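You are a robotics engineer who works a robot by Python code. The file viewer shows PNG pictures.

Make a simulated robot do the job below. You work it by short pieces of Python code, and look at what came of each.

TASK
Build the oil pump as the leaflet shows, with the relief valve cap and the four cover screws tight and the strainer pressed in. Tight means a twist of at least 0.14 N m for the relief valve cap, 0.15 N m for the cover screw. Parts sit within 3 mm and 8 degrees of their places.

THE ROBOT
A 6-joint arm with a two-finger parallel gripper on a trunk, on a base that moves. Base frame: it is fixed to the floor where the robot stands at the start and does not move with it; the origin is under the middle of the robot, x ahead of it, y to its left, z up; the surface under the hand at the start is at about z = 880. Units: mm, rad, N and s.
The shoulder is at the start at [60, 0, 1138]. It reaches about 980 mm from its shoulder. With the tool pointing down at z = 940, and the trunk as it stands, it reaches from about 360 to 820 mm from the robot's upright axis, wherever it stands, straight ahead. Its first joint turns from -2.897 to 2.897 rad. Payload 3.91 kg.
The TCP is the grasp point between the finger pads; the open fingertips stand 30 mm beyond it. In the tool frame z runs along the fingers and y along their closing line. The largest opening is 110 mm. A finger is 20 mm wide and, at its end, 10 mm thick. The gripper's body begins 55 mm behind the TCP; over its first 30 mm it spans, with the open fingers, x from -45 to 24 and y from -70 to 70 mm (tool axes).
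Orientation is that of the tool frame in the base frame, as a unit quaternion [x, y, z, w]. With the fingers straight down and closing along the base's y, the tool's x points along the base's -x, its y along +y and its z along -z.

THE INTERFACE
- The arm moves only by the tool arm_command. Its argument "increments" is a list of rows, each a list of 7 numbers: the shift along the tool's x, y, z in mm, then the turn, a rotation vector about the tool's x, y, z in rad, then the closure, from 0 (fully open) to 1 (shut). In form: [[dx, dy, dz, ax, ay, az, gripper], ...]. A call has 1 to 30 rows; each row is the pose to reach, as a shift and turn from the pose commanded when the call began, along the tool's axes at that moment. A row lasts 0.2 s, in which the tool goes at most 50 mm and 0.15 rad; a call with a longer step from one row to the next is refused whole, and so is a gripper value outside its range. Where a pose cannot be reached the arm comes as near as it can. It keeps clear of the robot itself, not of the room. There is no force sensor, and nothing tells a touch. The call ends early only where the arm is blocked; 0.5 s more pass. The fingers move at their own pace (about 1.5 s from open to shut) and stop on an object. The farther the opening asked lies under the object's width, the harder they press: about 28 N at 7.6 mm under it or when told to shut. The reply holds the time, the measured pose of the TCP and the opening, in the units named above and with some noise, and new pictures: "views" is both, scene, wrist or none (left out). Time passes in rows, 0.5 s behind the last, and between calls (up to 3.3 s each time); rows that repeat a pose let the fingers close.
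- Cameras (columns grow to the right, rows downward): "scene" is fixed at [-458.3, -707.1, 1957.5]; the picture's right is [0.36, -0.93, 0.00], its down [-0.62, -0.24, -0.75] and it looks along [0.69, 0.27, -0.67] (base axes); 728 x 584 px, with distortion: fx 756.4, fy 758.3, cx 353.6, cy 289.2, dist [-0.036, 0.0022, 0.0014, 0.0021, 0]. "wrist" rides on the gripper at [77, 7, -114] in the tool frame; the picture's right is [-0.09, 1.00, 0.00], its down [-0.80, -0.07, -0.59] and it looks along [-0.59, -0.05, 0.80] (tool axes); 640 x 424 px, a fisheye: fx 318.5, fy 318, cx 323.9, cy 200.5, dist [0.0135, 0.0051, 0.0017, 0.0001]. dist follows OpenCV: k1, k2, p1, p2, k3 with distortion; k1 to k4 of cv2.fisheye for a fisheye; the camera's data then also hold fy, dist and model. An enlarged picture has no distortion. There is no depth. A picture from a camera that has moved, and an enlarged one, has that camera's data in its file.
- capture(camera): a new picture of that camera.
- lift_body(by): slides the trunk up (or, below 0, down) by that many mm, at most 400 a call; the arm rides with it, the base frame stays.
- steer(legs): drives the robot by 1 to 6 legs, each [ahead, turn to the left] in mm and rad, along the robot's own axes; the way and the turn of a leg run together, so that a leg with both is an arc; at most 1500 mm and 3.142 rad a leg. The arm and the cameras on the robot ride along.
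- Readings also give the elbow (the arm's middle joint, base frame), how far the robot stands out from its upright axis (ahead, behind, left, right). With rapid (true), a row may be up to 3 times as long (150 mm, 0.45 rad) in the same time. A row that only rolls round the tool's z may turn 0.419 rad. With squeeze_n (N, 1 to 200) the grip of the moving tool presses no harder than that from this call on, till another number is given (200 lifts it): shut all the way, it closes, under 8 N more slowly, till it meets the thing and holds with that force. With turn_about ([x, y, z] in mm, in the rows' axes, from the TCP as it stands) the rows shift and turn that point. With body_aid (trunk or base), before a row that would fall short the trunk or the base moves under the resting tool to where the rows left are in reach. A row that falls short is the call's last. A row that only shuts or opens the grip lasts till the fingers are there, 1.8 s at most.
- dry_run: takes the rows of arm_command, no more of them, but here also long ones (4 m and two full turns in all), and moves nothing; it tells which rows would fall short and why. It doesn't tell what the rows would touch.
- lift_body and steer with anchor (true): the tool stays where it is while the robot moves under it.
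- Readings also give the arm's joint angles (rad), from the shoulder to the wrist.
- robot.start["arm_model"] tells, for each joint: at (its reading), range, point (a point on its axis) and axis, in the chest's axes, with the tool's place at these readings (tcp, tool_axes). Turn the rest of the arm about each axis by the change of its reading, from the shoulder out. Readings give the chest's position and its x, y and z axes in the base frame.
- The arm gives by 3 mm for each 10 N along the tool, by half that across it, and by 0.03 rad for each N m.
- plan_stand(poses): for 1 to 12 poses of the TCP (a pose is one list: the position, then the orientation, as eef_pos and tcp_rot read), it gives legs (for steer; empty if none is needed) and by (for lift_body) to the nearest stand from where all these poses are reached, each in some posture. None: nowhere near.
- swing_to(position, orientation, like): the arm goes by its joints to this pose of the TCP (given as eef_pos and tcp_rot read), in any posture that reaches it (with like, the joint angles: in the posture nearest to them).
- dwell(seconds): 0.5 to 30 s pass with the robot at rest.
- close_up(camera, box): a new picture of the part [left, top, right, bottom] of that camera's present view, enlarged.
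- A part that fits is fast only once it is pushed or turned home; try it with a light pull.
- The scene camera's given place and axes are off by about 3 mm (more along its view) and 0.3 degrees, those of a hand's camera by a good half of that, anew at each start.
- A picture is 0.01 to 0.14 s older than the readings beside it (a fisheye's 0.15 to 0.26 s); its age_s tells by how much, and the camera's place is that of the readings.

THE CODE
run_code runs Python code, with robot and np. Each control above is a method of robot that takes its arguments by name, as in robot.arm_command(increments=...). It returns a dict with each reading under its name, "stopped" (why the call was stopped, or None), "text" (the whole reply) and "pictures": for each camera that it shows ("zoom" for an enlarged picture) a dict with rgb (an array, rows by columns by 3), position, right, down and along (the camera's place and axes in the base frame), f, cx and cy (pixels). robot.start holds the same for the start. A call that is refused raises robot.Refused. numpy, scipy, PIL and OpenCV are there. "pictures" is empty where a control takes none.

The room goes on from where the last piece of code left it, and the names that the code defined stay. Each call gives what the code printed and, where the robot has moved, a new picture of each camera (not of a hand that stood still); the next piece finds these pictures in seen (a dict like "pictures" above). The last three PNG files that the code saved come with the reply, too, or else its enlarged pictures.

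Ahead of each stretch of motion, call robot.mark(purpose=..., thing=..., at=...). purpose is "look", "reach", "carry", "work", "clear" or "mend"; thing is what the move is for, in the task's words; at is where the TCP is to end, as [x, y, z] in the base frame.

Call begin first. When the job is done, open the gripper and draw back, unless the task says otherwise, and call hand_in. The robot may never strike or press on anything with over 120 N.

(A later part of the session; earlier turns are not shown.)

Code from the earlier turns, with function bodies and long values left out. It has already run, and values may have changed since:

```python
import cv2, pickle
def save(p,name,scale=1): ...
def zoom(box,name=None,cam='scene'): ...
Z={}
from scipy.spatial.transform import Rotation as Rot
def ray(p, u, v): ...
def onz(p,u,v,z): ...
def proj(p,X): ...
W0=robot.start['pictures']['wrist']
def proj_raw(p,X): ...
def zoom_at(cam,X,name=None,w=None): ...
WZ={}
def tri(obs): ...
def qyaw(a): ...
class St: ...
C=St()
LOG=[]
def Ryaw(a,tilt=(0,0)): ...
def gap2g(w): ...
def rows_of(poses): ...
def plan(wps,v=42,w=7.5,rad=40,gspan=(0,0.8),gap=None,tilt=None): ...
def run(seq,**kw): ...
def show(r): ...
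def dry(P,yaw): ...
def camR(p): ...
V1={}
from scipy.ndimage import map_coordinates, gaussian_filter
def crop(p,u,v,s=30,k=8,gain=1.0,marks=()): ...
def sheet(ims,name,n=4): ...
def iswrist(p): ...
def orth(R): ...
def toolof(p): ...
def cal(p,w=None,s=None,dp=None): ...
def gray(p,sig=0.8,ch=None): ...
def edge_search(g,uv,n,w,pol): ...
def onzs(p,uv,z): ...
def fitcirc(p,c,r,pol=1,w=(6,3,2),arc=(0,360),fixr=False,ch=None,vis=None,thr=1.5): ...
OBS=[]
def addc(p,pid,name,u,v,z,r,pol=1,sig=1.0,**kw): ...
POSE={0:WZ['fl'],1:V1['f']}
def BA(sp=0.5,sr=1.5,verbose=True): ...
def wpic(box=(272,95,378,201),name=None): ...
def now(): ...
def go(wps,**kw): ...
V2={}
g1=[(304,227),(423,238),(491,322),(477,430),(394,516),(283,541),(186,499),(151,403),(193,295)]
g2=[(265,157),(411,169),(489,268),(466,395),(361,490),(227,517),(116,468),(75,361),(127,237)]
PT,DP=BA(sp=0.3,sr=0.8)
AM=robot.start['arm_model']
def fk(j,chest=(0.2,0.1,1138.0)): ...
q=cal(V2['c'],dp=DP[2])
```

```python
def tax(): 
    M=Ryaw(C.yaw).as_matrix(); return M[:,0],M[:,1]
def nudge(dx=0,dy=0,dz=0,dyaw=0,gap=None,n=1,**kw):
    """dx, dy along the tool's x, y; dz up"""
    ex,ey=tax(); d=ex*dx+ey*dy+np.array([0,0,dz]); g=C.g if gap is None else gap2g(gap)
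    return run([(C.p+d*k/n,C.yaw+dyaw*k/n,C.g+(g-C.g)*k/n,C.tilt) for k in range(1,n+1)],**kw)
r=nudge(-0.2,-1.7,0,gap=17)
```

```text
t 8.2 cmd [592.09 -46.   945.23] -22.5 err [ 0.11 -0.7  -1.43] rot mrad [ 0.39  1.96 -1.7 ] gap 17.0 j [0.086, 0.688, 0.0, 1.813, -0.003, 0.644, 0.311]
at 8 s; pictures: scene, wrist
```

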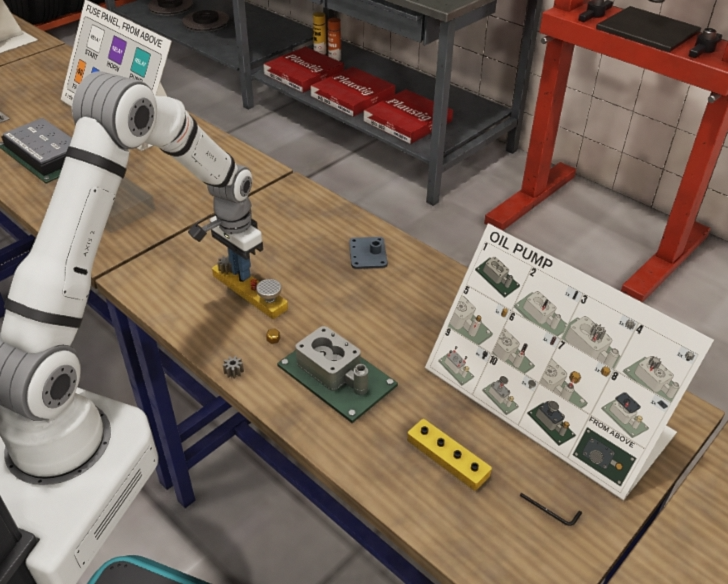

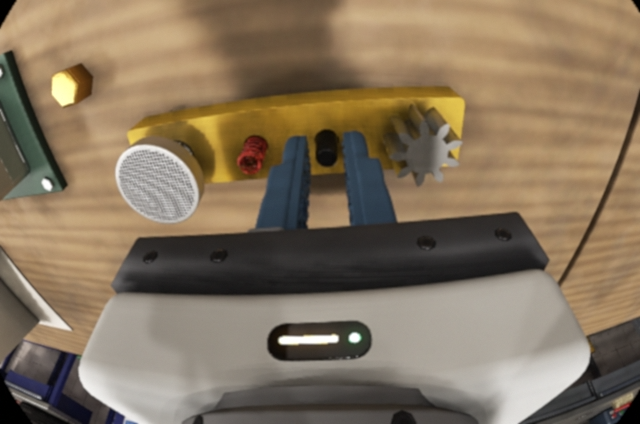

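```python
print(now(),fk(C.r['joint angles'])[0])
V3={'c':wpic(name='a.png')}
def shift(a,b,box):
    l,t,r_,bt=box; A=gray(a,1)[t:bt,l:r_].astype(np.float32); B=gray(b,1).astype(np.float32)
    m=cv2.matchTemplate(B,A,cv2.TM_CCOEFF_NORMED); y,x=np.unravel_index(m.argmax(),m.shape); return x-l,y-t,m.max()
print(shift(V2['c'],V3['c'],(230,200,395,300)),shift(V2['c'],V3['c'],(235,340,390,450)))
```

```text
(array([593.11, -46.38, 944.5 ]), array([-0.99,  2.03, -0.51])) [591.97 -46.17 944.16]
(np.int64(20), np.int64(3), np.float32(0.99396396)) (np.int64(21), np.int64(5), np.float32(0.99491966))
at 8 s; pictures: a.png
```

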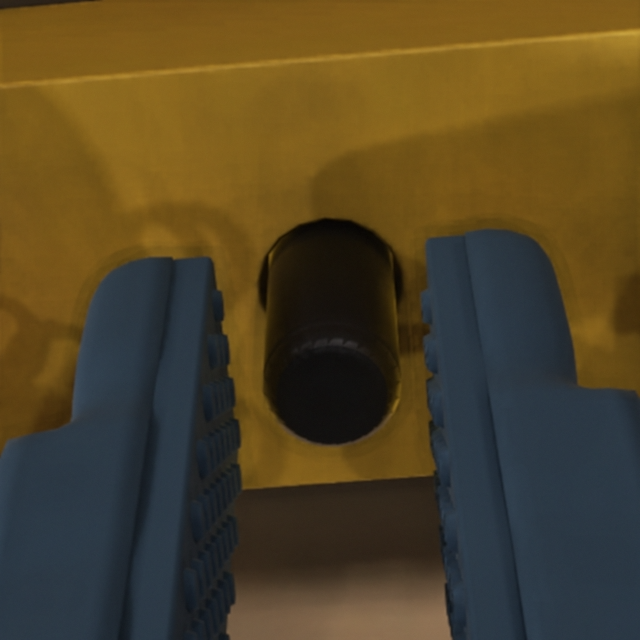

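```python
_zoom=zoom
def zoom(box,name=None,cam='scene'):
    r=robot.close_up(camera=cam,box=[int(b) for b in box]); z=r['pictures']['zoom']
    z['tp']=(C.p.copy(),C.R.as_matrix())
    if name: save(z,name)
    return z
def settp(d,p,yaw):
    for k,v in d.items():
        if isinstance(v,dict): v['tp']=(np.array(p,float),Ryaw(yaw).as_matrix())
settp(WZ,[465.1,169.5,1241.6],0); settp(V1,LOG[0][0],-22.5); settp(V2,LOG[1][0],-22.5); settp(V3,LOG[2][0],-22.5)
_toolof=toolof
def toolof(p): return p['tp']
def now():
    p=robot.capture(camera='wrist')['pictures']['wrist']; t,R=_toolof(p)
    return t-C.p,(Rot.from_matrix(R)*C.R.inv()).as_rotvec()*1000
C.off=np.zeros(3)
OBS=[o for o in OBS if not (o[1]==2 and o[4]==(1,10.95) and not iswrist(o[0]))]
PT,DP=BA(sp=0.3,sr=0.6)
q=cal(V3['c']); print('shaft in tool',q['R'].T@(PT['shaft']-q['t']), proj(q,PT['shaft']))
sheet([crop(V2['c'],310,391,80,2,2.5),crop(V1['c'],328,313,80,2,2.5),crop(V2['sp'],272,356,80,2,1.5),crop(V1['sp'],309,373,80,2,1.5)],'a.png')
```

```text
cost 34.5989242713698 n 167 
w [-0.65 -1.38 -2.27  1.07 -2.86  1.95] [0.26 0.23 0.27 1.25 1.53 0.97] 
s [ 4.25 -1.37 -0.5   1.36  0.1  -2.27] [2.06 3.1  2.28 1.74 1.4  1.42] hw 9.609849747765068 0.7134997261494186
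dp 0 [-0.07  0.21 -0.06  0.39 -0.   -0.26]
dp 1 [-0.24 -1.35 -0.54 -0.16  0.04 -0.12]
dp 2 [ 0.31  0.45  0.75 -0.14  0.05  0.36]
boltBL [ 512.05 -267.29  892.62]
boltFL [ 417.91 -227.21  893.58]
boltFR [ 349.29 -391.56  893.04]
cap [ 474.91 -174.68  898.15]
hBL [ 481.84 -282.16  937.44]
hBR [ 450.18 -357.85  937.44]
hFL [ 428.41 -259.77  937.44]
hFR [ 396.79 -335.5   937.44]
igear [ 370.84 -141.14  903.28]
shaft [592.67 -45.75 922.75]
spring [576.91 -82.37 921.22]
strainer [ 556.41 -128.49  934.18]
tip0 [593.35   4.74 925.52]
tip1 [600.05  15.52 926.04]
tip2 [612.22  19.29 926.61]
tip3 [623.01  14.17 928.39]
tip4 [630.45   2.88 926.39]
tip5 [628.14  -9.78 925.44]
tip6 [617.99 -17.81 924.68]
tip7 [604.21 -16.98 925.89]
tip8 [594.77  -8.36 925.66]
  res 0 shaft [1.45 2.04]
  res 2 spring [-0.28  2.38]
shaft in tool [-0.44  0.46 22.48] [334.34 390.94]
at 8 s; pictures: a.png
```

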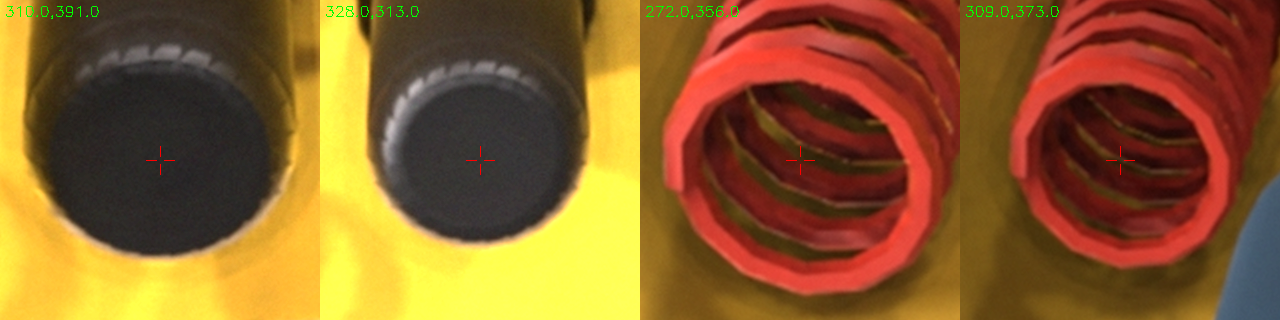

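```python
def rep(pid,name,u,v):
    for i,o in enumerate(OBS):
        if o[1]==pid and o[4]==name: OBS[i]=(o[0],pid,u,v,name,o[5])
rep(2,'spring',273,362); rep(1,'spring',309.5,376); rep(2,'shaft',310,392); rep(1,'shaft',328,313.5)
PT,DP=BA(sp=0.7,sr=0.8,verbose=False)
q=cal(Z['body']); zb=PT['hFL'][2]; Bc=np.mean([PT[k] for k in ('hFL','hBL','hBR','hFR')],0)
lv=PT['hFL']+PT['hBL']-PT['hFR']-PT['hBR']; lv/=np.linalg.norm(lv); lu=np.array([lv[1],-lv[0],0]); print(Bc,np.degrees(np.arctan2(lu[1],lu[0])))
cR,rR,e,n=fitcirc(q,Bc-16*lv,20,arc=(130,370),w=(10,4,2)); print(cR,rR,e,n,(cR-Bc)@lu,(cR-Bc)@lv)
cL,rL,e,n=fitcirc(q,Bc+16*lv,20,arc=(-50,190),w=(10,4,2)); print(cL,rL,e,n,(cL-Bc)@lu,(cL-Bc)@lv)
def grip(gap=0,**kw):
    return run([(C.p,C.yaw,gap2g(gap),C.tilt)],**kw)
r=grip(0)
if 8<r['finger_gap']<14:
    robot.mark(purpose='carry',thing='idler shaft',at=[float(cR[0]),float(cR[1]),975])
    p0=C.p.copy()
    r=go([(p0[0],p0[1],1030,-22.5),(cR[0],cR[1],1035,-22.5),(cR[0],cR[1],1008,-22.5)],rad=45)
```

```text
cost 21.36376586702546 n 167 
w [-0.53 -1.26 -2.17  1.77 -3.68  2.1 ] [0.31 0.28 0.29 1.56 1.94 1.07] 
s [ 2.72 -0.86 -0.15  0.74 -0.63 -2.6 ] [2.52 3.27 2.58 1.85 1.58 1.43] hw 9.621143102216667 0.709230614217066
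dp 0 [-0.16  0.57 -0.1   0.4  -0.08 -0.48]
dp 1 [-0.21 -1.3  -0.66 -0.23  0.09  0.03]
dp 2 [ 0.29  0.48  0.81 -0.11  0.05  0.44]
[ 439.32 -308.95  937.42] -22.687343304783273
[ 433.14 -323.73  937.42] 19.700648698885335 0.0034790353595948176 90 -0.00639156253194411 -16.02800755773121
[ 445.48 -294.2   937.42] 19.70152488136438 0.003194074271588576 90 -0.00891353691923411 15.979453427503278
t 8.8 cmd [592.09 -46.   945.23] -22.5 err [ 0.21 -0.6  -1.63] rot mrad [ 0.39  1.96 -1.7 ] gap 11.0 j [0.086, 0.688, 0.0, 1.812, -0.003, 0.644, 0.311]
t 11.9 cmd [ 433.14 -323.73 1008.  ] -22.5 err [-1.34 -0.77  1.1 ] rot mrad [-1.57  2.35  0.26] gap 0.0 j [0.719, 0.503, 0.0, 1.934, -0.003, 0.707, -0.323]
at 12 s; pictures: scene, wrist
```

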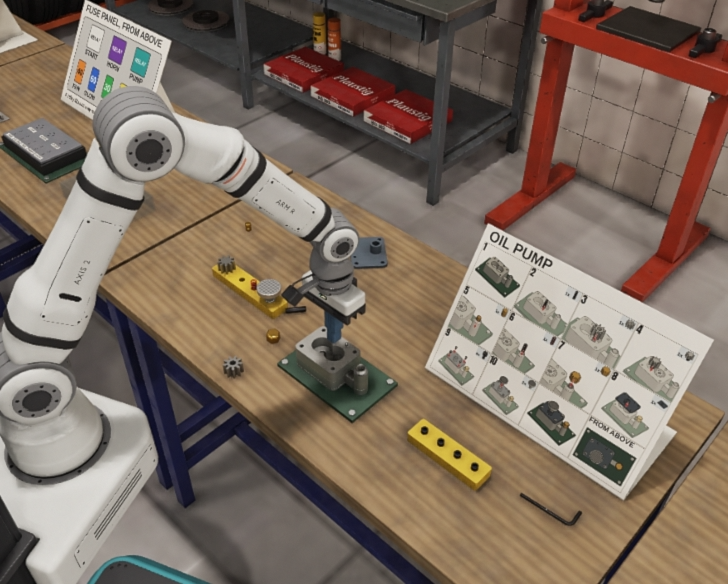

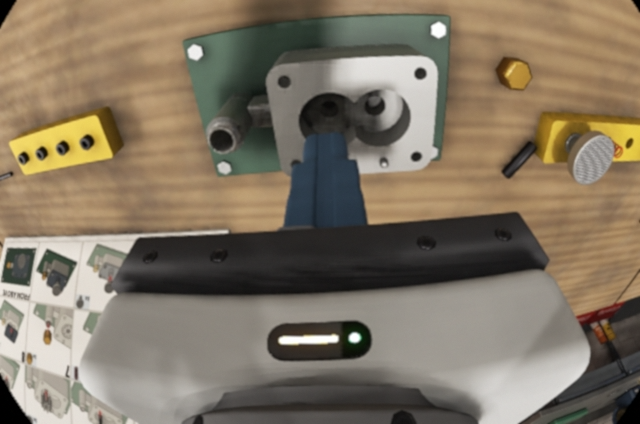

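```python
V4={}
V4['s']=zoom([195,235,316,332],'a.png')
V4['sh']=zoom([470,105,576,211],'b.png','wrist')
V4['c']=zoom([272,60,378,166],None,'wrist')
V4['l']=zoom([330,55,436,161],None,'wrist')
V4['t']=zoom([195,70,301,176],None,'wrist')
save(np.hstack([V4['t']['rgb'],V4['c']['rgb'],V4['l']['rgb']]),'c.png')
print(shift(Z['rack'],V4['s'],(370,260,530,390)),shift(Z['rack'],V4['s'],(100,110,250,250)),shift(Z['rack'],V4['s'],(330,260,375,335)))
```

```text
(np.int64(0), np.int64(0), np.float32(0.98682314)) (np.int64(0), np.int64(0), np.float32(0.9972573)) (np.int64(0), np.int64(0), np.float32(0.998731))
at 12 s; pictures: a.png, b.png, c.png
```

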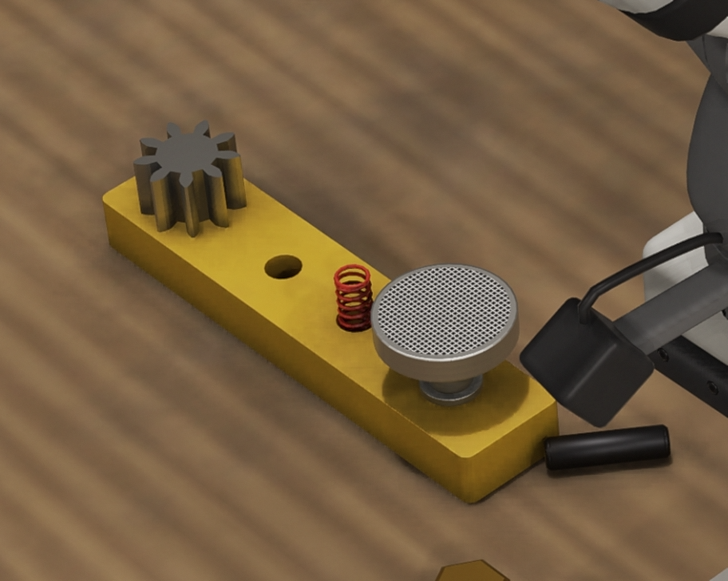

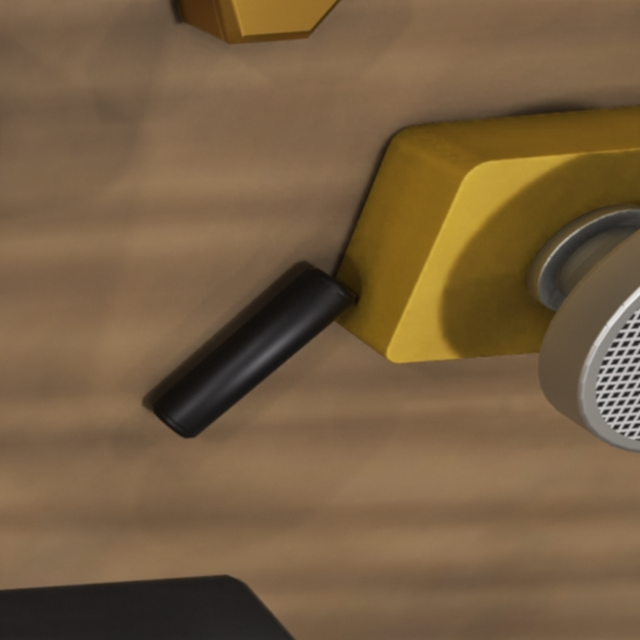

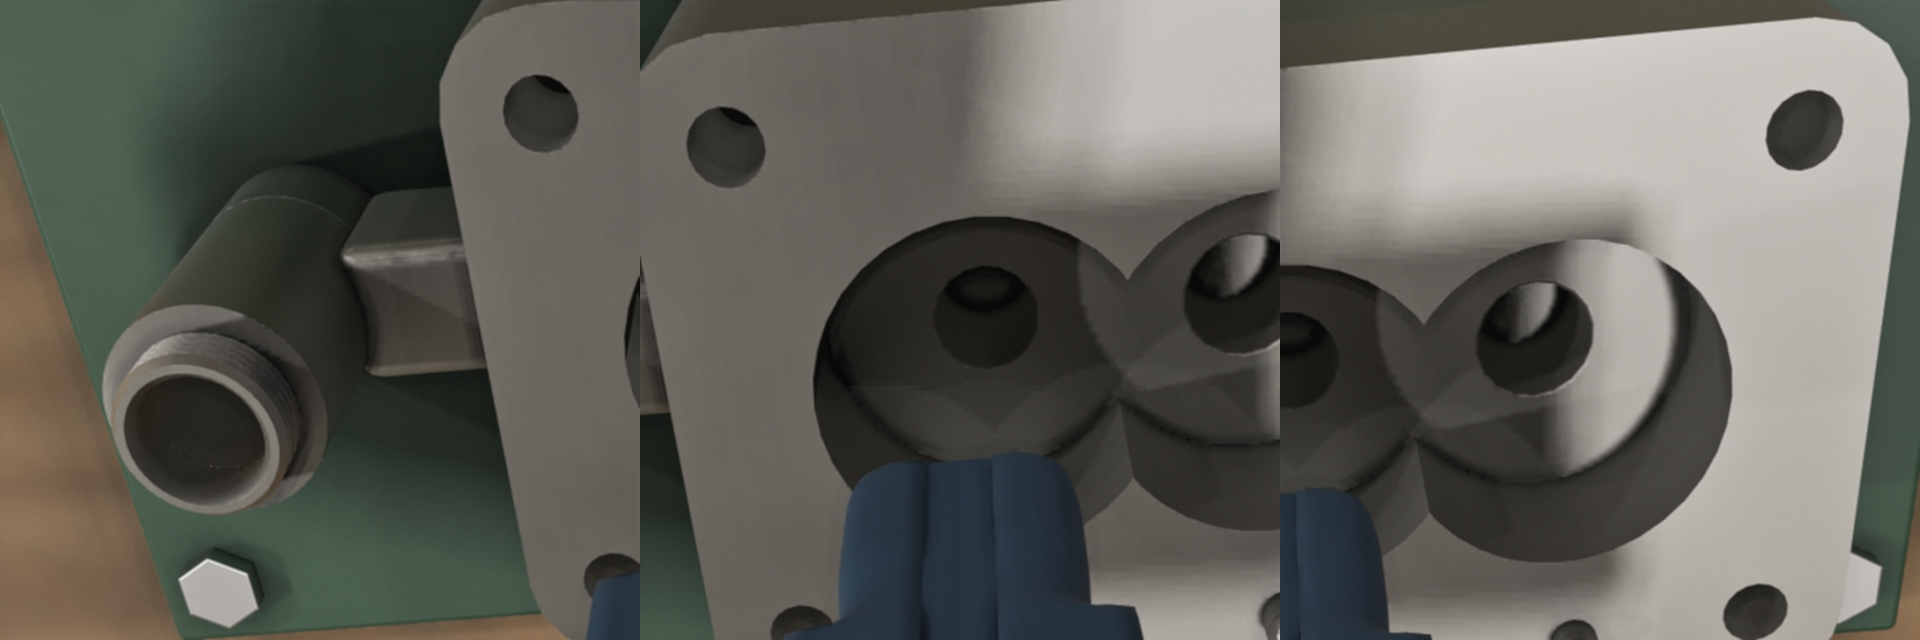

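```python
POSE[4]=V4['c']
V4['br']=zoom([250,110,356,216],None,'wrist'); V4['bl']=zoom([360,105,466,211],None,'wrist')
V4['cap']=zoom([462,20,568,126],None,'wrist'); V4['bFL']=zoom([385,0,491,106],None,'wrist'); V4['bFR']=zoom([145,0,251,106],None,'wrist')
V4['scr']=zoom([10,95,116,201],None,'wrist')
addc(V4['t'],4,'hFR',540,114,937.4,4); addc(V4['l'],4,'hFL',524,130,937.4,4); addc(V4['l'],4,'hBL',475,612,937.4,4,arc=(60,300))
q=cal(Z['body'])
for n,c in (('pR',cR),('pL',cL)):
    uv=proj(q,c); OBS.append((Z['body'],'S',uv[0],uv[1],n,0.5))
q=cal(V4['c']); c,rr,e,n=fitcirc(q,cR,19.7,arc=(130,290),w=(12,4,2)); print(c,rr,e,n); uv=proj(q,c); OBS.append((V4['c'],4,uv[0],uv[1],'pR',1.5))
q=cal(V4['l']); c,rr,e,n=fitcirc(q,cL,19.7,arc=(-60,110),w=(12,4,2)); print(c,rr,e,n); uv=proj(q,c); OBS.append((V4['l'],4,uv[0],uv[1],'pL',1.5))
addc(V4['t'],4,'tower',195,433,949,6.6,w=(8,4,2)); addc(Z['body'],'S','tower',504,272,949,6.6,sig=1); addc(WZ['body'],0,'tower',141,324,949,6.6,sig=1.5)
OBS.append((V4['t'],4,218,592,'boltBR',1.5)); OBS.append((Z['body'],'S',678,354,'boltBR',1))
PT,DP=BA(sp=0.7,sr=0.8)
save(np.hstack([V4['cap']['rgb'],V4['bFL']['rgb'],V4['bFR']['rgb']]),'a.png'); save(np.hstack([V4['br']['rgb'],V4['bl']['rgb'],V4['scr']['rgb']]),'b.png')
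```

```text
4 hFR [ 398.88 -333.94  937.4 ] 4.03 0.025 90 [ 0.26 -0.21]
4 hFL [ 430.62 -258.18  937.4 ] 4.03 0.022 90 [0.05 0.43]
4 hBL [ 484.35 -280.58  937.4 ] 4.03 0.006 90 [-0.14 -0.07]
[ 435.42 -321.98  937.42] 19.76835850268452 0.026767904389263464 85
[ 447.78 -292.55  937.42] 19.76181301018118 0.027135021839766793 90
4 tower [ 408.57 -384.2   949.  ] 7.13 0.042 57 [4.55 0.99]
S tower [ 407.24 -386.47  949.  ] 8.09 0.024 76 [-0.42  1.45]
0 tower [ 407.16 -388.09  949.  ] 7.77 0.159 90 [-0.56  0.53]
cost 29.404563645899934 n 197 
w [-0.54 -1.41 -2.16  1.2  -3.7   1.3 ] [0.31 0.25 0.29 1.35 1.91 1.  ] 
s [ 4.85  2.25 -1.56 -0.16 -0.84 -2.89] [2.37 2.84 2.48 1.77 1.61 1.35] hw 9.617160863917684 0.7050215697390161
dp 0 [ 0.12  0.44 -0.3   0.46 -0.3  -0.39]
dp 1 [ 0.12 -0.85 -0.43 -0.13  0.05  0.06]
dp 2 [ 0.62  0.96  1.08 -0.11  0.04  0.45]
dp 4 [-1.26 -0.6  -0.11 -0.16  0.31  0.26]
boltBL [ 512.63 -266.11  893.39]
boltBR [ 444.23 -429.71  893.42]
boltFL [ 418.68 -226.39  894.02]
boltFR [ 350.21 -390.41  893.44]
cap [ 475.49 -173.94  898.68]
hBL [ 482.56 -281.17  937.9 ]
hBR [ 450.9  -356.75  937.89]
hFL [ 429.08 -258.87  937.89]
hFR [ 397.53 -334.43  937.89]
igear [ 371.6  -140.45  903.65]
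pL [ 446.22 -293.09  937.84]
pR [ 433.99 -322.49  937.72]
shaft [593.05 -45.26 923.09]
spring [577.53 -81.9  921.72]
strainer [ 556.81 -127.8   934.59]
tip0 [593.43   5.19 926.18]
tip1 [600.05  15.92 926.81]
tip2 [612.14  19.69 927.43]
tip3 [622.89  14.6  929.21]
tip4 [630.33   3.36 927.2 ]
tip5 [628.07  -9.25 926.22]
tip6 [618.   -17.26 925.4 ]
tip7 [604.3  -16.45 926.52]
tip8 [594.91  -7.86 926.23]
tower [ 407.29 -384.61  949.45]
  res 0 spring [-1.5 -0.2]
  res 0 shaft [1.29 1.89]
  res S tower [-2.47  1.15]
at 12 s; pictures: a.png, b.png
```

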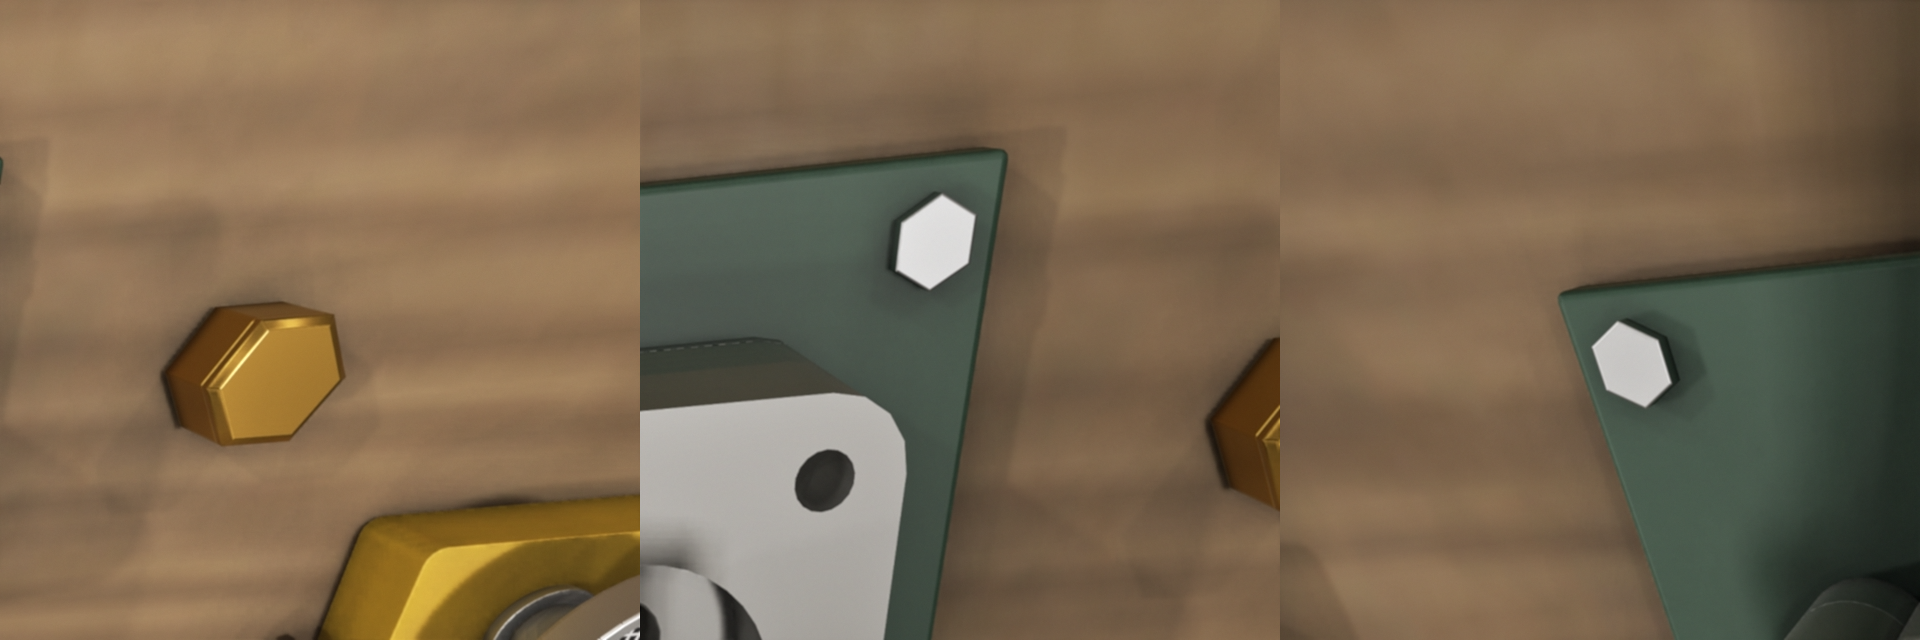

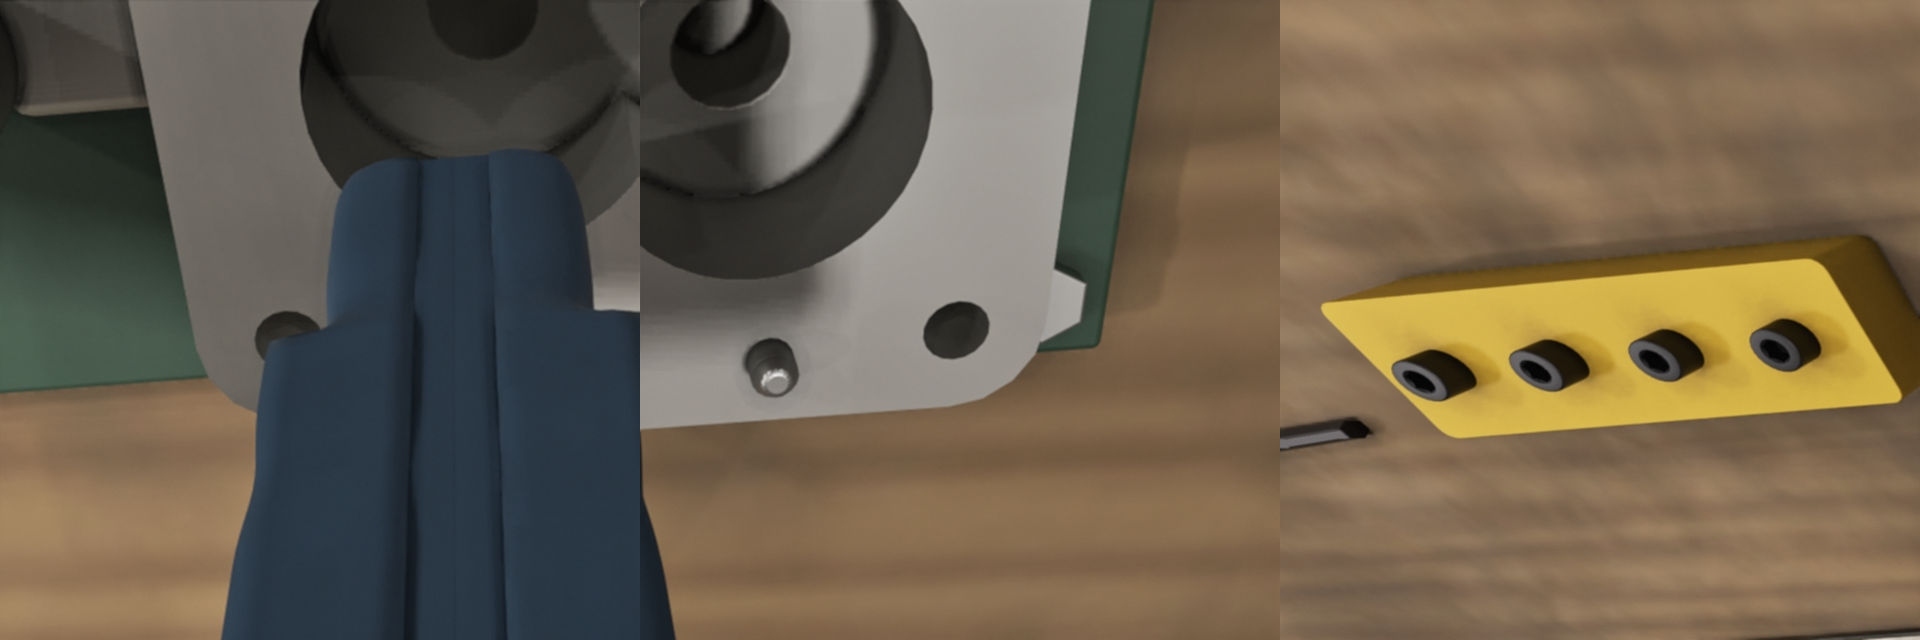

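```python
for p,pid,u,v,n,s in [(V4['bFL'],4,295,241.5,'boltFL',1.5),(V4['bFR'],4,352,364,'boltFR',1.5),(V4['cap'],4,278,381,'cap',2)]: OBS.append((p,pid,u,v,n,s))
OBS=[o for o in OBS if not(o[4]=='tower')]
PT,DP=BA(sp=0.8,sr=0.8,verbose=False)
def calp(p,pid=None): return cal(p,dp=DP[pid]) if pid is not None else cal(p)
def ortho(q,c,half,res=0.1,yaw=0):
    n=int(2*half/res); a=(np.arange(n)-n/2+.5)*res
    eu=np.array([np.cos(np.radians(yaw)),np.sin(np.radians(yaw)),0]); ev=np.array([-eu[1],eu[0],0])
    X=np.array(c,float)-a[:,None,None]*eu-a[None,:,None]*ev   # up = +u, left = +v
    uv=proj(q,X).astype(np.float32); return cv2.remap(q['rgb'],uv[...,0],uv[...,1],cv2.INTER_CUBIC)
# bench height from wood texture
for c,pw in (([470,-140],V4['cap']),([385,-205],V4['bFL'])):
    out=[]
    for z in np.arange(876,890,1.):
        a=ortho(cal(Z['gear']),c+[z],14,0.3).mean(2); b=ortho(calp(pw,4),c+[z],14,0.3).mean(2)
        a=gaussian_filter(a,2)-gaussian_filter(a,12); b=gaussian_filter(b,2)-gaussian_filter(b,12)
        out.append(np.corrcoef(a.ravel(),b.ravel())[0,1])
    print(np.array(out))
qs,qw=cal(V4['s']),calp(V4['sh'],4)
A,ra=tri([(qs,548,455),(qw,330,280)]); B,rb=tri([(qs,669,442),(qw,169,420)]); print(A,ra,B,rb,np.linalg.norm(A-B))
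q=calp(V4['l'],4)
for z in (914,915,916,917): print(z,fitcirc(q,onz(q,255,338,z),6.3,arc=(-100,100)),PT['pL'])
q=cal(V1['s']); print('rack hole',tri([(cal(V4['s']),283,267),(calp(V2['c'],2),311,275),(calp(V1['c'],1),327,230)]))
print(fitcirc(cal(V4['s']),onz(cal(V4['s']),283,267,901.5),6.5))
print('shaft dia',134/V2['c']['f']*((PT['shaft']-[0,0,3]-cal(V2['c'])['position'])@cal(V2['c'])['along']))
o=np.hstack([ortho(qs,[555,-165,887],45,0.15),ortho(qw,[555,-165,887],45,0.15)]); save(o,'a.png')
```

```text
cost 24.756106051289308 n 197 
w [-0.51 -1.41 -2.15  1.14 -3.88  1.39] [0.32 0.25 0.29 1.37 1.96 1.01] 
s [ 4.79  2.3  -0.89 -0.47 -0.62 -2.86] [2.45 2.87 2.5  1.78 1.62 1.33] hw 9.617665638849793 0.7059938122471509
dp 0 [ 0.08  0.49 -0.28  0.35 -0.3  -0.26]
dp 1 [ 0.15 -0.87 -0.48 -0.2   0.06  0.15]
dp 2 [ 0.67  0.94  1.04 -0.1   0.03  0.46]
dp 4 [-1.31 -0.65 -0.1   0.02  0.24 -0.01]
[ 0.4   0.5   0.62  0.7   0.73  0.75  0.74  0.65  0.54  0.42  0.29  0.18  0.07 -0.01]
[ 0.31  0.35  0.36  0.35  0.31  0.25  0.17  0.07 -0.03 -0.12 -0.2  -0.26 -0.3  -0.33]
[ 550.79 -167.2   888.84] [0.08 0.08] [ 581.07 -198.64  878.93] [0.16 0.16] 44.76078024270467
914 (array([ 444.42, -293.71,  914.  ]), np.float64(6.94990179089723), 0.07147788970572888, 30) [ 446.25 -293.15  937.78]
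915 (array([ 444.  , -293.73,  915.  ]), np.float64(6.947424279580223), 0.06805881779073353, 27) [ 446.25 -293.15  937.78]
916 (array([ 445.32, -292.79,  916.  ]), np.float64(5.869191746684447), 0.04456345242610382, 9) [ 446.25 -293.15  937.78]
917 (array([ 444.9 , -292.82,  917.  ]), np.float64(5.844593876942916), 0.07436407805855438, 11) [ 446.25 -293.15  937.78]
rack hole (array([592.72, -44.93, 901.73]), array([0.08, 0.15, 0.07]))
(array([593.28, -44.63, 901.5 ]), np.float64(6.615570489761041), 0.009329195047906857, 90)
shaft dia 11.668899312097649
at 12 s; pictures: a.png
```

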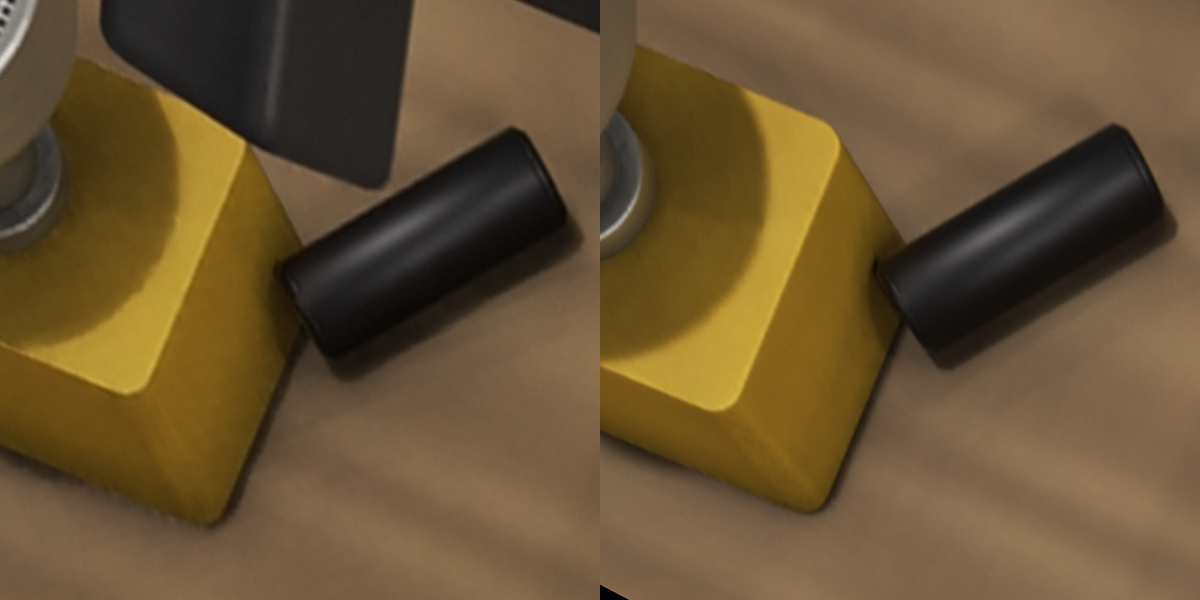

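```python
def plan(wps,v=42,w=7.5,rad=40,gspan=(0,0.8),gap=None,pt=(0,0,0),ta=2.5):
    """wps: (x,y,z,yaw[,tilt x,tilt y in deg]) of the tool point pt. Rounded polyline with eased ends."""
    pt=np.array(pt,float)
    P=[np.r_[C.p+C.R.apply(pt),C.yaw,np.degrees(C.tilt)]]
    for q in wps: P.append(np.r_[q,P[-1][4:]] if len(q)==4 else np.array(q,float))
    pts=[P[0]]
    for i in range(1,len(P)-1):
        a,b,c=P[i-1],P[i],P[i+1]
        la=np.linalg.norm((b-a)[:3]); lc=np.linalg.norm((c-b)[:3])
        fa=min(rad/max(la,1e-6),0.5 if i>1 else 0.6); fc=min(rad/max(lc,1e-6),0.5 if i<len(P)-2 else 0.6)
        s=b+(a-b)*fa; e=b+(c-b)*fc
        for t in np.linspace(0,1,15): pts.append((1-t)**2*s+2*t*(1-t)*b+t*t*e)
    pts.append(P[-1]); pts=np.array(pts)
    d=np.diff(pts,axis=0); dl=np.linalg.norm(d[:,:3],axis=1); da=np.linalg.norm(d[:,3:],axis=1)
    ds=np.maximum((dl+np.radians(da)*np.linalg.norm(pt[:2]))/v,da/w)+1e-9; s=np.r_[0,np.cumsum(ds)]; S=s[-1]
    ta=min(ta,max(S,0.5)); N=max(int(np.ceil(S+ta)),1); ta=min(ta,N/2); vm=S/(N-ta)
    def prof(t):
        if t<ta: return 0.5*vm*t*t/ta
        if t>N-ta: return S-0.5*vm*(N-t)**2/ta
        return vm*(t-ta/2)
    g1=C.g if gap is None else gap2g(gap); out=[]
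    for k in range(1,N+1):
        sk=prof(k); q=np.array([np.interp(sk,s,pts[:,j]) for j in range(6)])
        f=np.clip((sk/S-gspan[0])/(gspan[1]-gspan[0]),0,1); tl=np.radians(q[4:])
        out.append((q[:3]-Ryaw(q[3],tl).apply(pt),q[3],C.g+(g1-C.g)*f,tl))
    return out
def go(wps,squeeze_n=None,**kw):
    return run(plan(wps,**kw),**({} if squeeze_n is None else dict(squeeze_n=squeeze_n)))
def dryseq(seq):
    return robot.dry_run(increments=rows_of([(p,Ryaw(y,t),g) for p,y,g,t in seq[:30]]))['text']
A=np.array([554.4,-165.3,885.8]); B=np.array([575.4,-200.5,885.8]); d=(A-B)/np.linalg.norm(A-B); ysh=np.degrees(np.arctan2(d[1],d[0]))-180
ax=np.array([d[1],-d[0]]); K=B+18*d; corner=(-10,0,30)
seq=plan([(K[0]+4,K[1]-7,975,ysh,*(45*ax)),(K[0],K[1],884.5,ysh,*(45*ax))],pt=corner,gap=24,rad=45,v=36,w=7)
print(ysh,len(seq),dryseq(seq),seq[-1][0])
robot.mark(purpose='mend',thing='idler shaft',at=[float(x) for x in seq[-1][0]])
r=run(seq)
```

```text
-59.18008194277088 13 every row is in reach [ 573.42 -197.19  912.78]
t 15.3 cmd [ 573.42 -197.19  912.78] -59.18 err [-0.52  0.89  0.12] rot mrad [-3.67 -0.98  4.42] gap 24.1 j [0.497, 1.105, 0.0, 1.22, 0.365, 1.529, 0.379]
at 15 s; pictures: scene, wrist
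```

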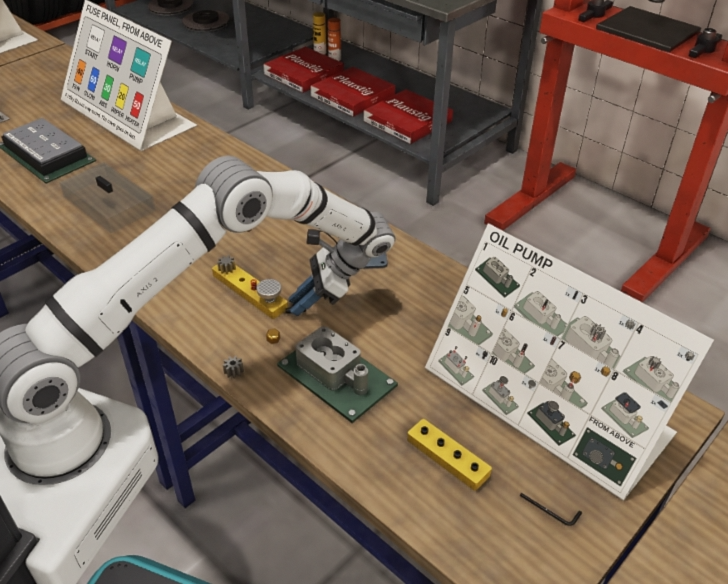

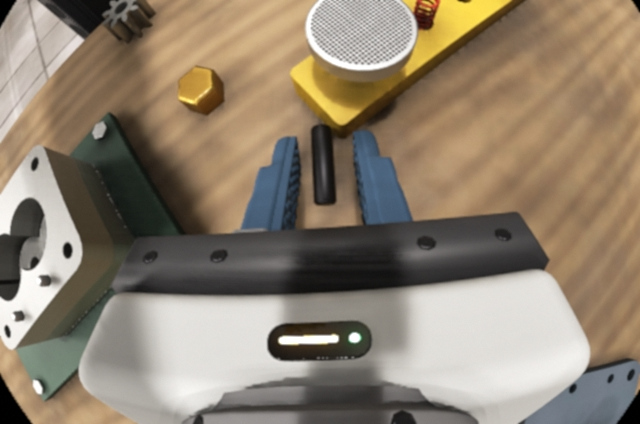

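```python
V5={}
V5['c']=wpic((272,112,378,218),'a.png')
V5['s']=zoom_at('scene',K,'b.png',w=60)
V5['b']=zoom([0,140,106,246],None,'wrist'); V5['b2']=zoom([0,220,106,326],None,'wrist'); V5['cap']=zoom([150,38,256,144],None,'wrist')
POSE[5]=V5['c']
for k,n in (('b','hFL'),('b2','hBL')):
    uv=proj(cal(V5[k]),PT[n]); addc(V5[k],5,n,*uv,937.9,4,w=(12,4,2),sig=1.5)
save(np.hstack([V5['b']['rgb'],V5['b2']['rgb'],V5['cap']['rgb']]),'c.png')
print(proj(cal(V5['cap']),PT['cap']),proj(cal(V5['c']),A),proj(cal(V5['c']),B))
for x in (10,-10):
  for y in (-22,-12,12): print(x,y,proj(cal(V5['s']),C.p+C.R.apply([x,y,30])))
```

```text
5 hFL [ 428.56 -260.28  937.9 ] 3.96 0.001 90 [-8.33  6.3 ]
5 hBL [ 481.58 -282.84  937.9 ] 3.95 0.002 90 [-10.8    6.13]
[318.99 301.84] [320.32  93.49] [350.06 532.96]
10 -22 [267.47 350.29]
10 -12 [261.14 309.95]
10 12 [246.2  214.68]
-10 -22 [355.52 401.48]
-10 -12 [348.82 361.18]
-10 12 [333.   266.02]
at 15 s; pictures: a.png, b.png, c.png
```

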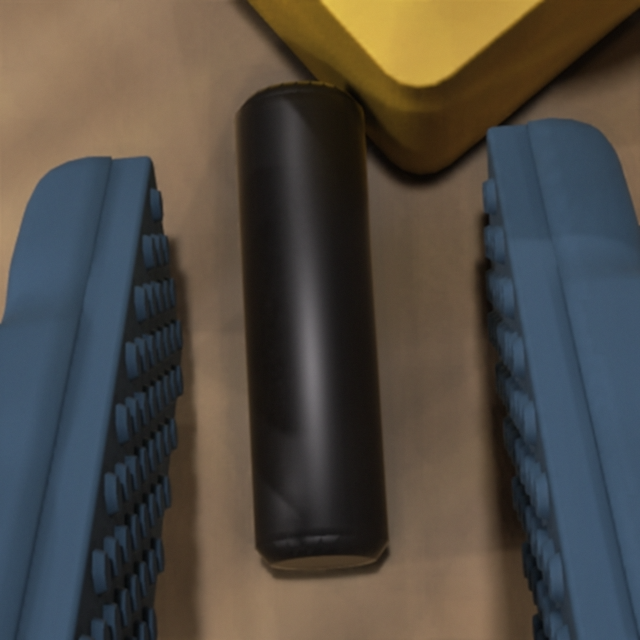

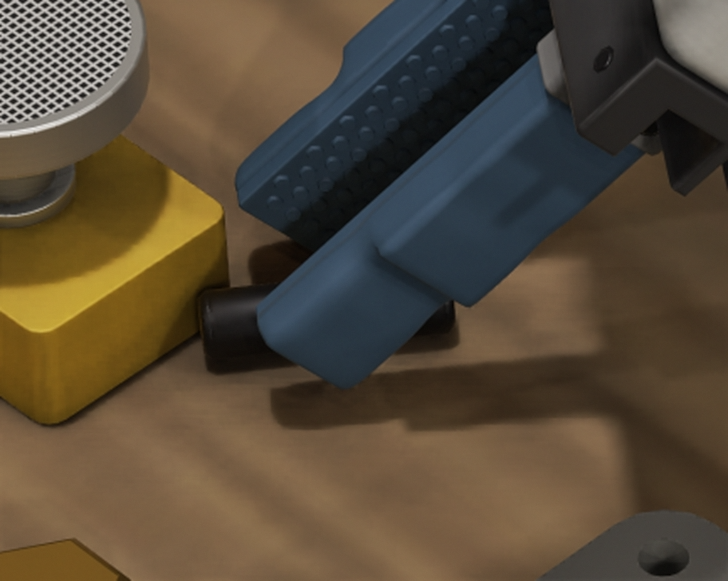

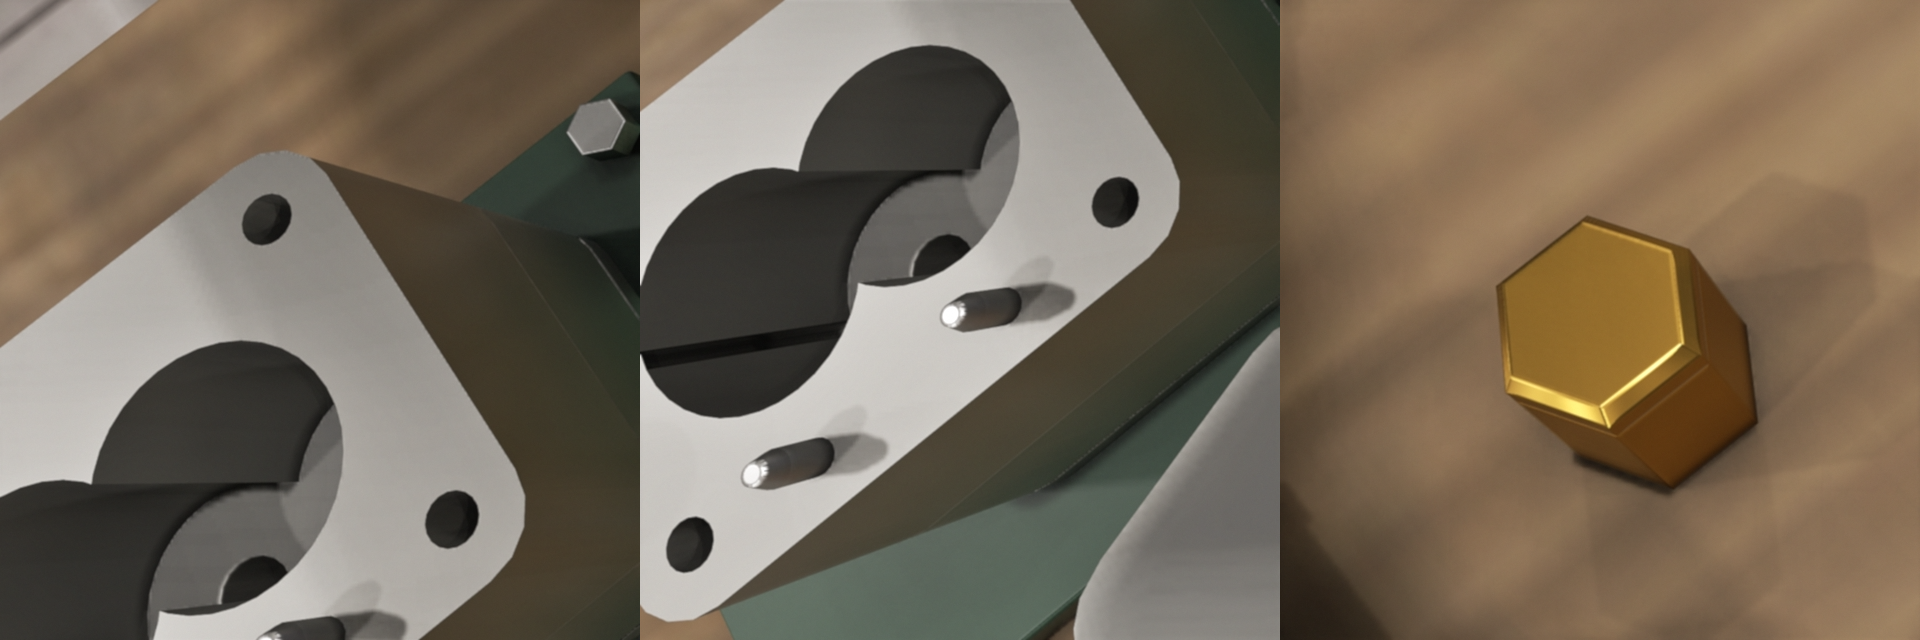

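```python
addc(V5['b2'],5,'hBR',49,544,937.9,4,w=(12,4,2),sig=1.5)
for p,pid,u,v,n,s in [(V5['cap'],5,313,314,'cap',2),(V5['b'],5,596,127,'boltFL',1.5),(V5['s'],5,238.5,205,(1,12.05),2),(V5['c'],5,151,156,(1,-12.05),1),(V5['c'],5,486,126,(1,12.05),1)]: OBS.append((p,pid,u,v,n,s))
PT,DP=BA(sp=0.8,sr=1.5)
q=calp(V5['c'],5); print('corner',q['t']+q['R']@np.array([-10,0,30]))
a_=onz(q,300,108,885.8); b_=onz(q,322,549,885.8); print(a_,b_,q['R'].T@(a_-q['t']),q['R'].T@(b_-q['t']))
```

```text
5 hBR [ 449.91 -357.81  937.9 ] 3.94 0.002 90 [0.35 0.15]
cost 91.8672345219116 n 219 
w [-0.43 -1.11 -2.49  2.64 -3.24  2.35] [0.28 0.24 0.28 1.33 1.7  0.97] 
s [ 3.58  3.06  0.62 -1.17 -0.3  -3.79] [2.37 2.65 2.4  1.65 1.52 1.32] hw 9.647739153007162 0.8384433758044938
dp 0 [ 0.21  0.49 -0.33  0.92 -0.76 -0.63]
dp 1 [ 0.08 -1.28 -0.65 -0.69 -0.22 -0.05]
dp 2 [ 0.58  0.42  0.75 -0.18 -0.08  1.07]
dp 4 [-1.78 -1.25  0.06  0.06  0.64 -0.26]
dp 5 [0.23 1.26 0.15 0.48 0.3  1.41]
boltBL [ 512.2  -267.23  893.28]
boltBR [ 443.37 -430.51  893.81]
boltFL [ 418.1  -227.12  894.13]
boltFR [ 349.47 -391.06  893.79]
cap [ 475.1  -174.69  898.32]
hBL [ 481.95 -281.86  938.24]
hBR [ 450.2  -357.41  938.24]
hFL [ 428.46 -259.46  938.24]
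hFR [ 396.82 -335.03  938.24]
igear [ 371.1  -140.89  903.74]
pL [ 445.61 -293.73  938.12]
pR [ 433.34 -323.14  938.03]
shaft [592.91 -45.75 922.99]
spring [577.36 -82.43 921.63]
strainer [ 556.56 -128.37  934.59]
tip0 [593.57   4.81 925.5 ]
tip1 [600.2   15.58 926.16]
tip2 [612.31  19.34 926.83]
tip3 [623.08  14.22 928.64]
tip4 [630.51   2.93 926.66]
tip5 [628.23  -9.71 925.69]
tip6 [618.1  -17.75 924.94]
tip7 [604.37 -16.92 926.06]
tip8 [595.    -8.29 925.67]
  res 0 shaft [1.74 1.68]
  res S cap [-0.84  1.67]
  res 1 (1, 14.95) [1.63 0.59]
  res 5 (1, -12.05) [16.34 -1.43]
  res 5 (1, 12.05) [-15.48   2.97]
corner [ 566.38 -183.78  884.66]
[ 553.44 -166.02  885.8 ] [ 574.05 -201.65  885.8 ] [ 6.27 -1.98 44.67] [-22.82  -2.59  15.56]
at 15 s; pictures: none, as the robot has not moved
```

```python
print(C.r['text'])
r=robot.dwell(seconds=0.5); print(r['t'],r['finger_gap'])
p=wpic((272,112,378,218),'a.png')
```

```text
t: 15.3
eef_pos: [572.9, -196.3, 912.9]
tcp_rot: [0.455, 0.805, 0.187, -0.332]
finger_gap: 24.1
joint angles: [0.497, 1.105, 0.0, 1.22, 0.365, 1.529, 0.379]
elbow: [388.9, -181.3, 1284.4]
joints allow a turn about the tool's z of: [2.618, -3.316]
trunk travel left (down, up): [-563.0, 47.0]
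robot x, y, heading: [2.0, -4.5, 0.003]
stands out: [714.0, 260.0, 263.0, 385.0]
chest position: [0.4, 0.1, 1138.0]
chest axes: [[1.0, 0.0, -0.0002], [0.0, 1.0, 0.0], [0.0002, 0.0, 1.0]]
15.8 24.1
at 16 s; pictures: scene, wrist, a.png
```

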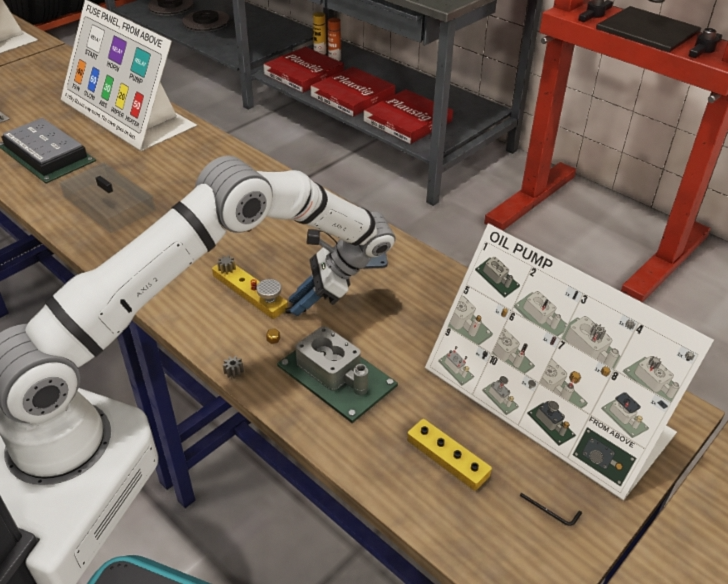

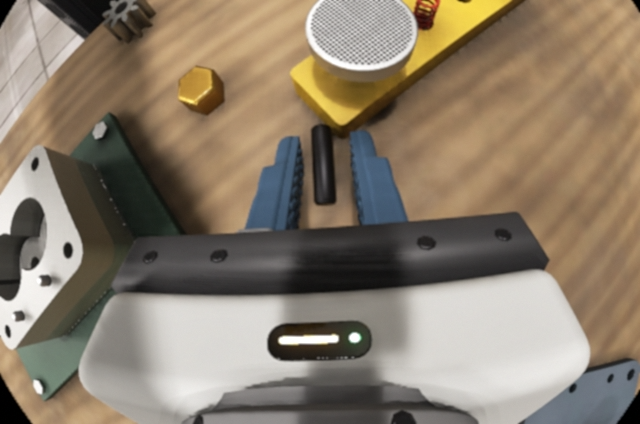

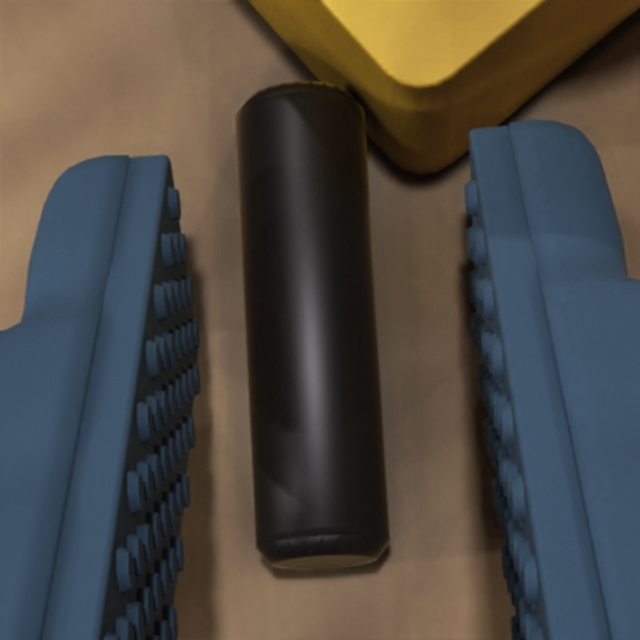

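```python
OBS=[o for o in OBS if not(o[1]==5 and not isinstance(o[4],str))]
OBS+= [(p,5,167,154.5,(1,-12.05),1),(p,5,469,128,(1,12.05),1)]
PT,DP=BA(sp=0.8,sr=1.5,verbose=False)
q=calp(V5['c'],5); cz=(q['t']+q['R']@np.array([-10,0,30]))[2]; print(cz)
r=nudge(0,-2.3,880.3-cz,n=2)
r=grip(0,squeeze_n=12)
def settle(t=0.5):
    r=robot.dwell(seconds=t); C.r=r; return r
print(settle()['finger_gap']); G0=wpic((272,112,378,218))
r=nudge(0,0,5,n=2)
print(settle()['finger_gap']); G1=wpic((272,112,378,218)); s1=zoom_at('scene',K,None,w=50)
print(settle(1.5)['finger_gap']); G2=wpic((272,112,378,218)); s2=zoom_at('scene',K,None,w=50)
save(np.hstack([G0['rgb'],G1['rgb'],G2['rgb']]),'a.png'); save(np.hstack([s1['rgb'],s2['rgb']]),'b.png')
```

```text
cost 29.43079363184995 n 217 
w [-0.58 -1.02 -2.21  3.07 -3.31  2.47] [0.28 0.24 0.26 1.33 1.71 0.96] 
s [ 3.85  2.07 -0.26 -0.54 -0.57 -3.28] [2.38 2.79 2.52 1.73 1.6  1.38] hw 9.631432985013378 0.7262359073936517
dp 0 [ 0.2   0.52 -0.38  1.05 -0.77 -0.55]
dp 1 [ 0.07 -1.2  -0.6  -0.65 -0.23  0.05]
dp 2 [ 0.57  0.49  0.82 -0.17 -0.08  1.16]
dp 4 [-1.76 -1.18  0.16  0.04  0.68 -0.22]
dp 5 [0.24 1.03 0.05 0.29 0.53 0.82]
884.5582005997878
t 16.5 cmd [ 571.45 -198.37  908.53] -59.18 err [ 1.15 -1.43 -0.03] rot mrad [-3.67 -0.98  4.42] gap 24.1 j [0.503, 1.11, 0.0, 1.223, 0.361, 1.524, 0.374]
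t 17.9 cmd [ 571.45 -198.37  908.53] -59.18 err [1.95 0.07 0.27] rot mrad [-3.67 -0.98  4.42] gap 10.6 j [0.503, 1.112, 0.0, 1.218, 0.361, 1.527, 0.374]
10.6
t 19.2 cmd [ 571.45 -198.37  913.53] -59.18 err [ 0.65  1.47 -0.33] rot mrad [-3.67 -0.98  4.42] gap 10.6 j [0.501, 1.101, 0.0, 1.223, 0.363, 1.529, 0.377]
10.6
10.6
at 21 s; pictures: scene, wrist, a.png, b.png
```

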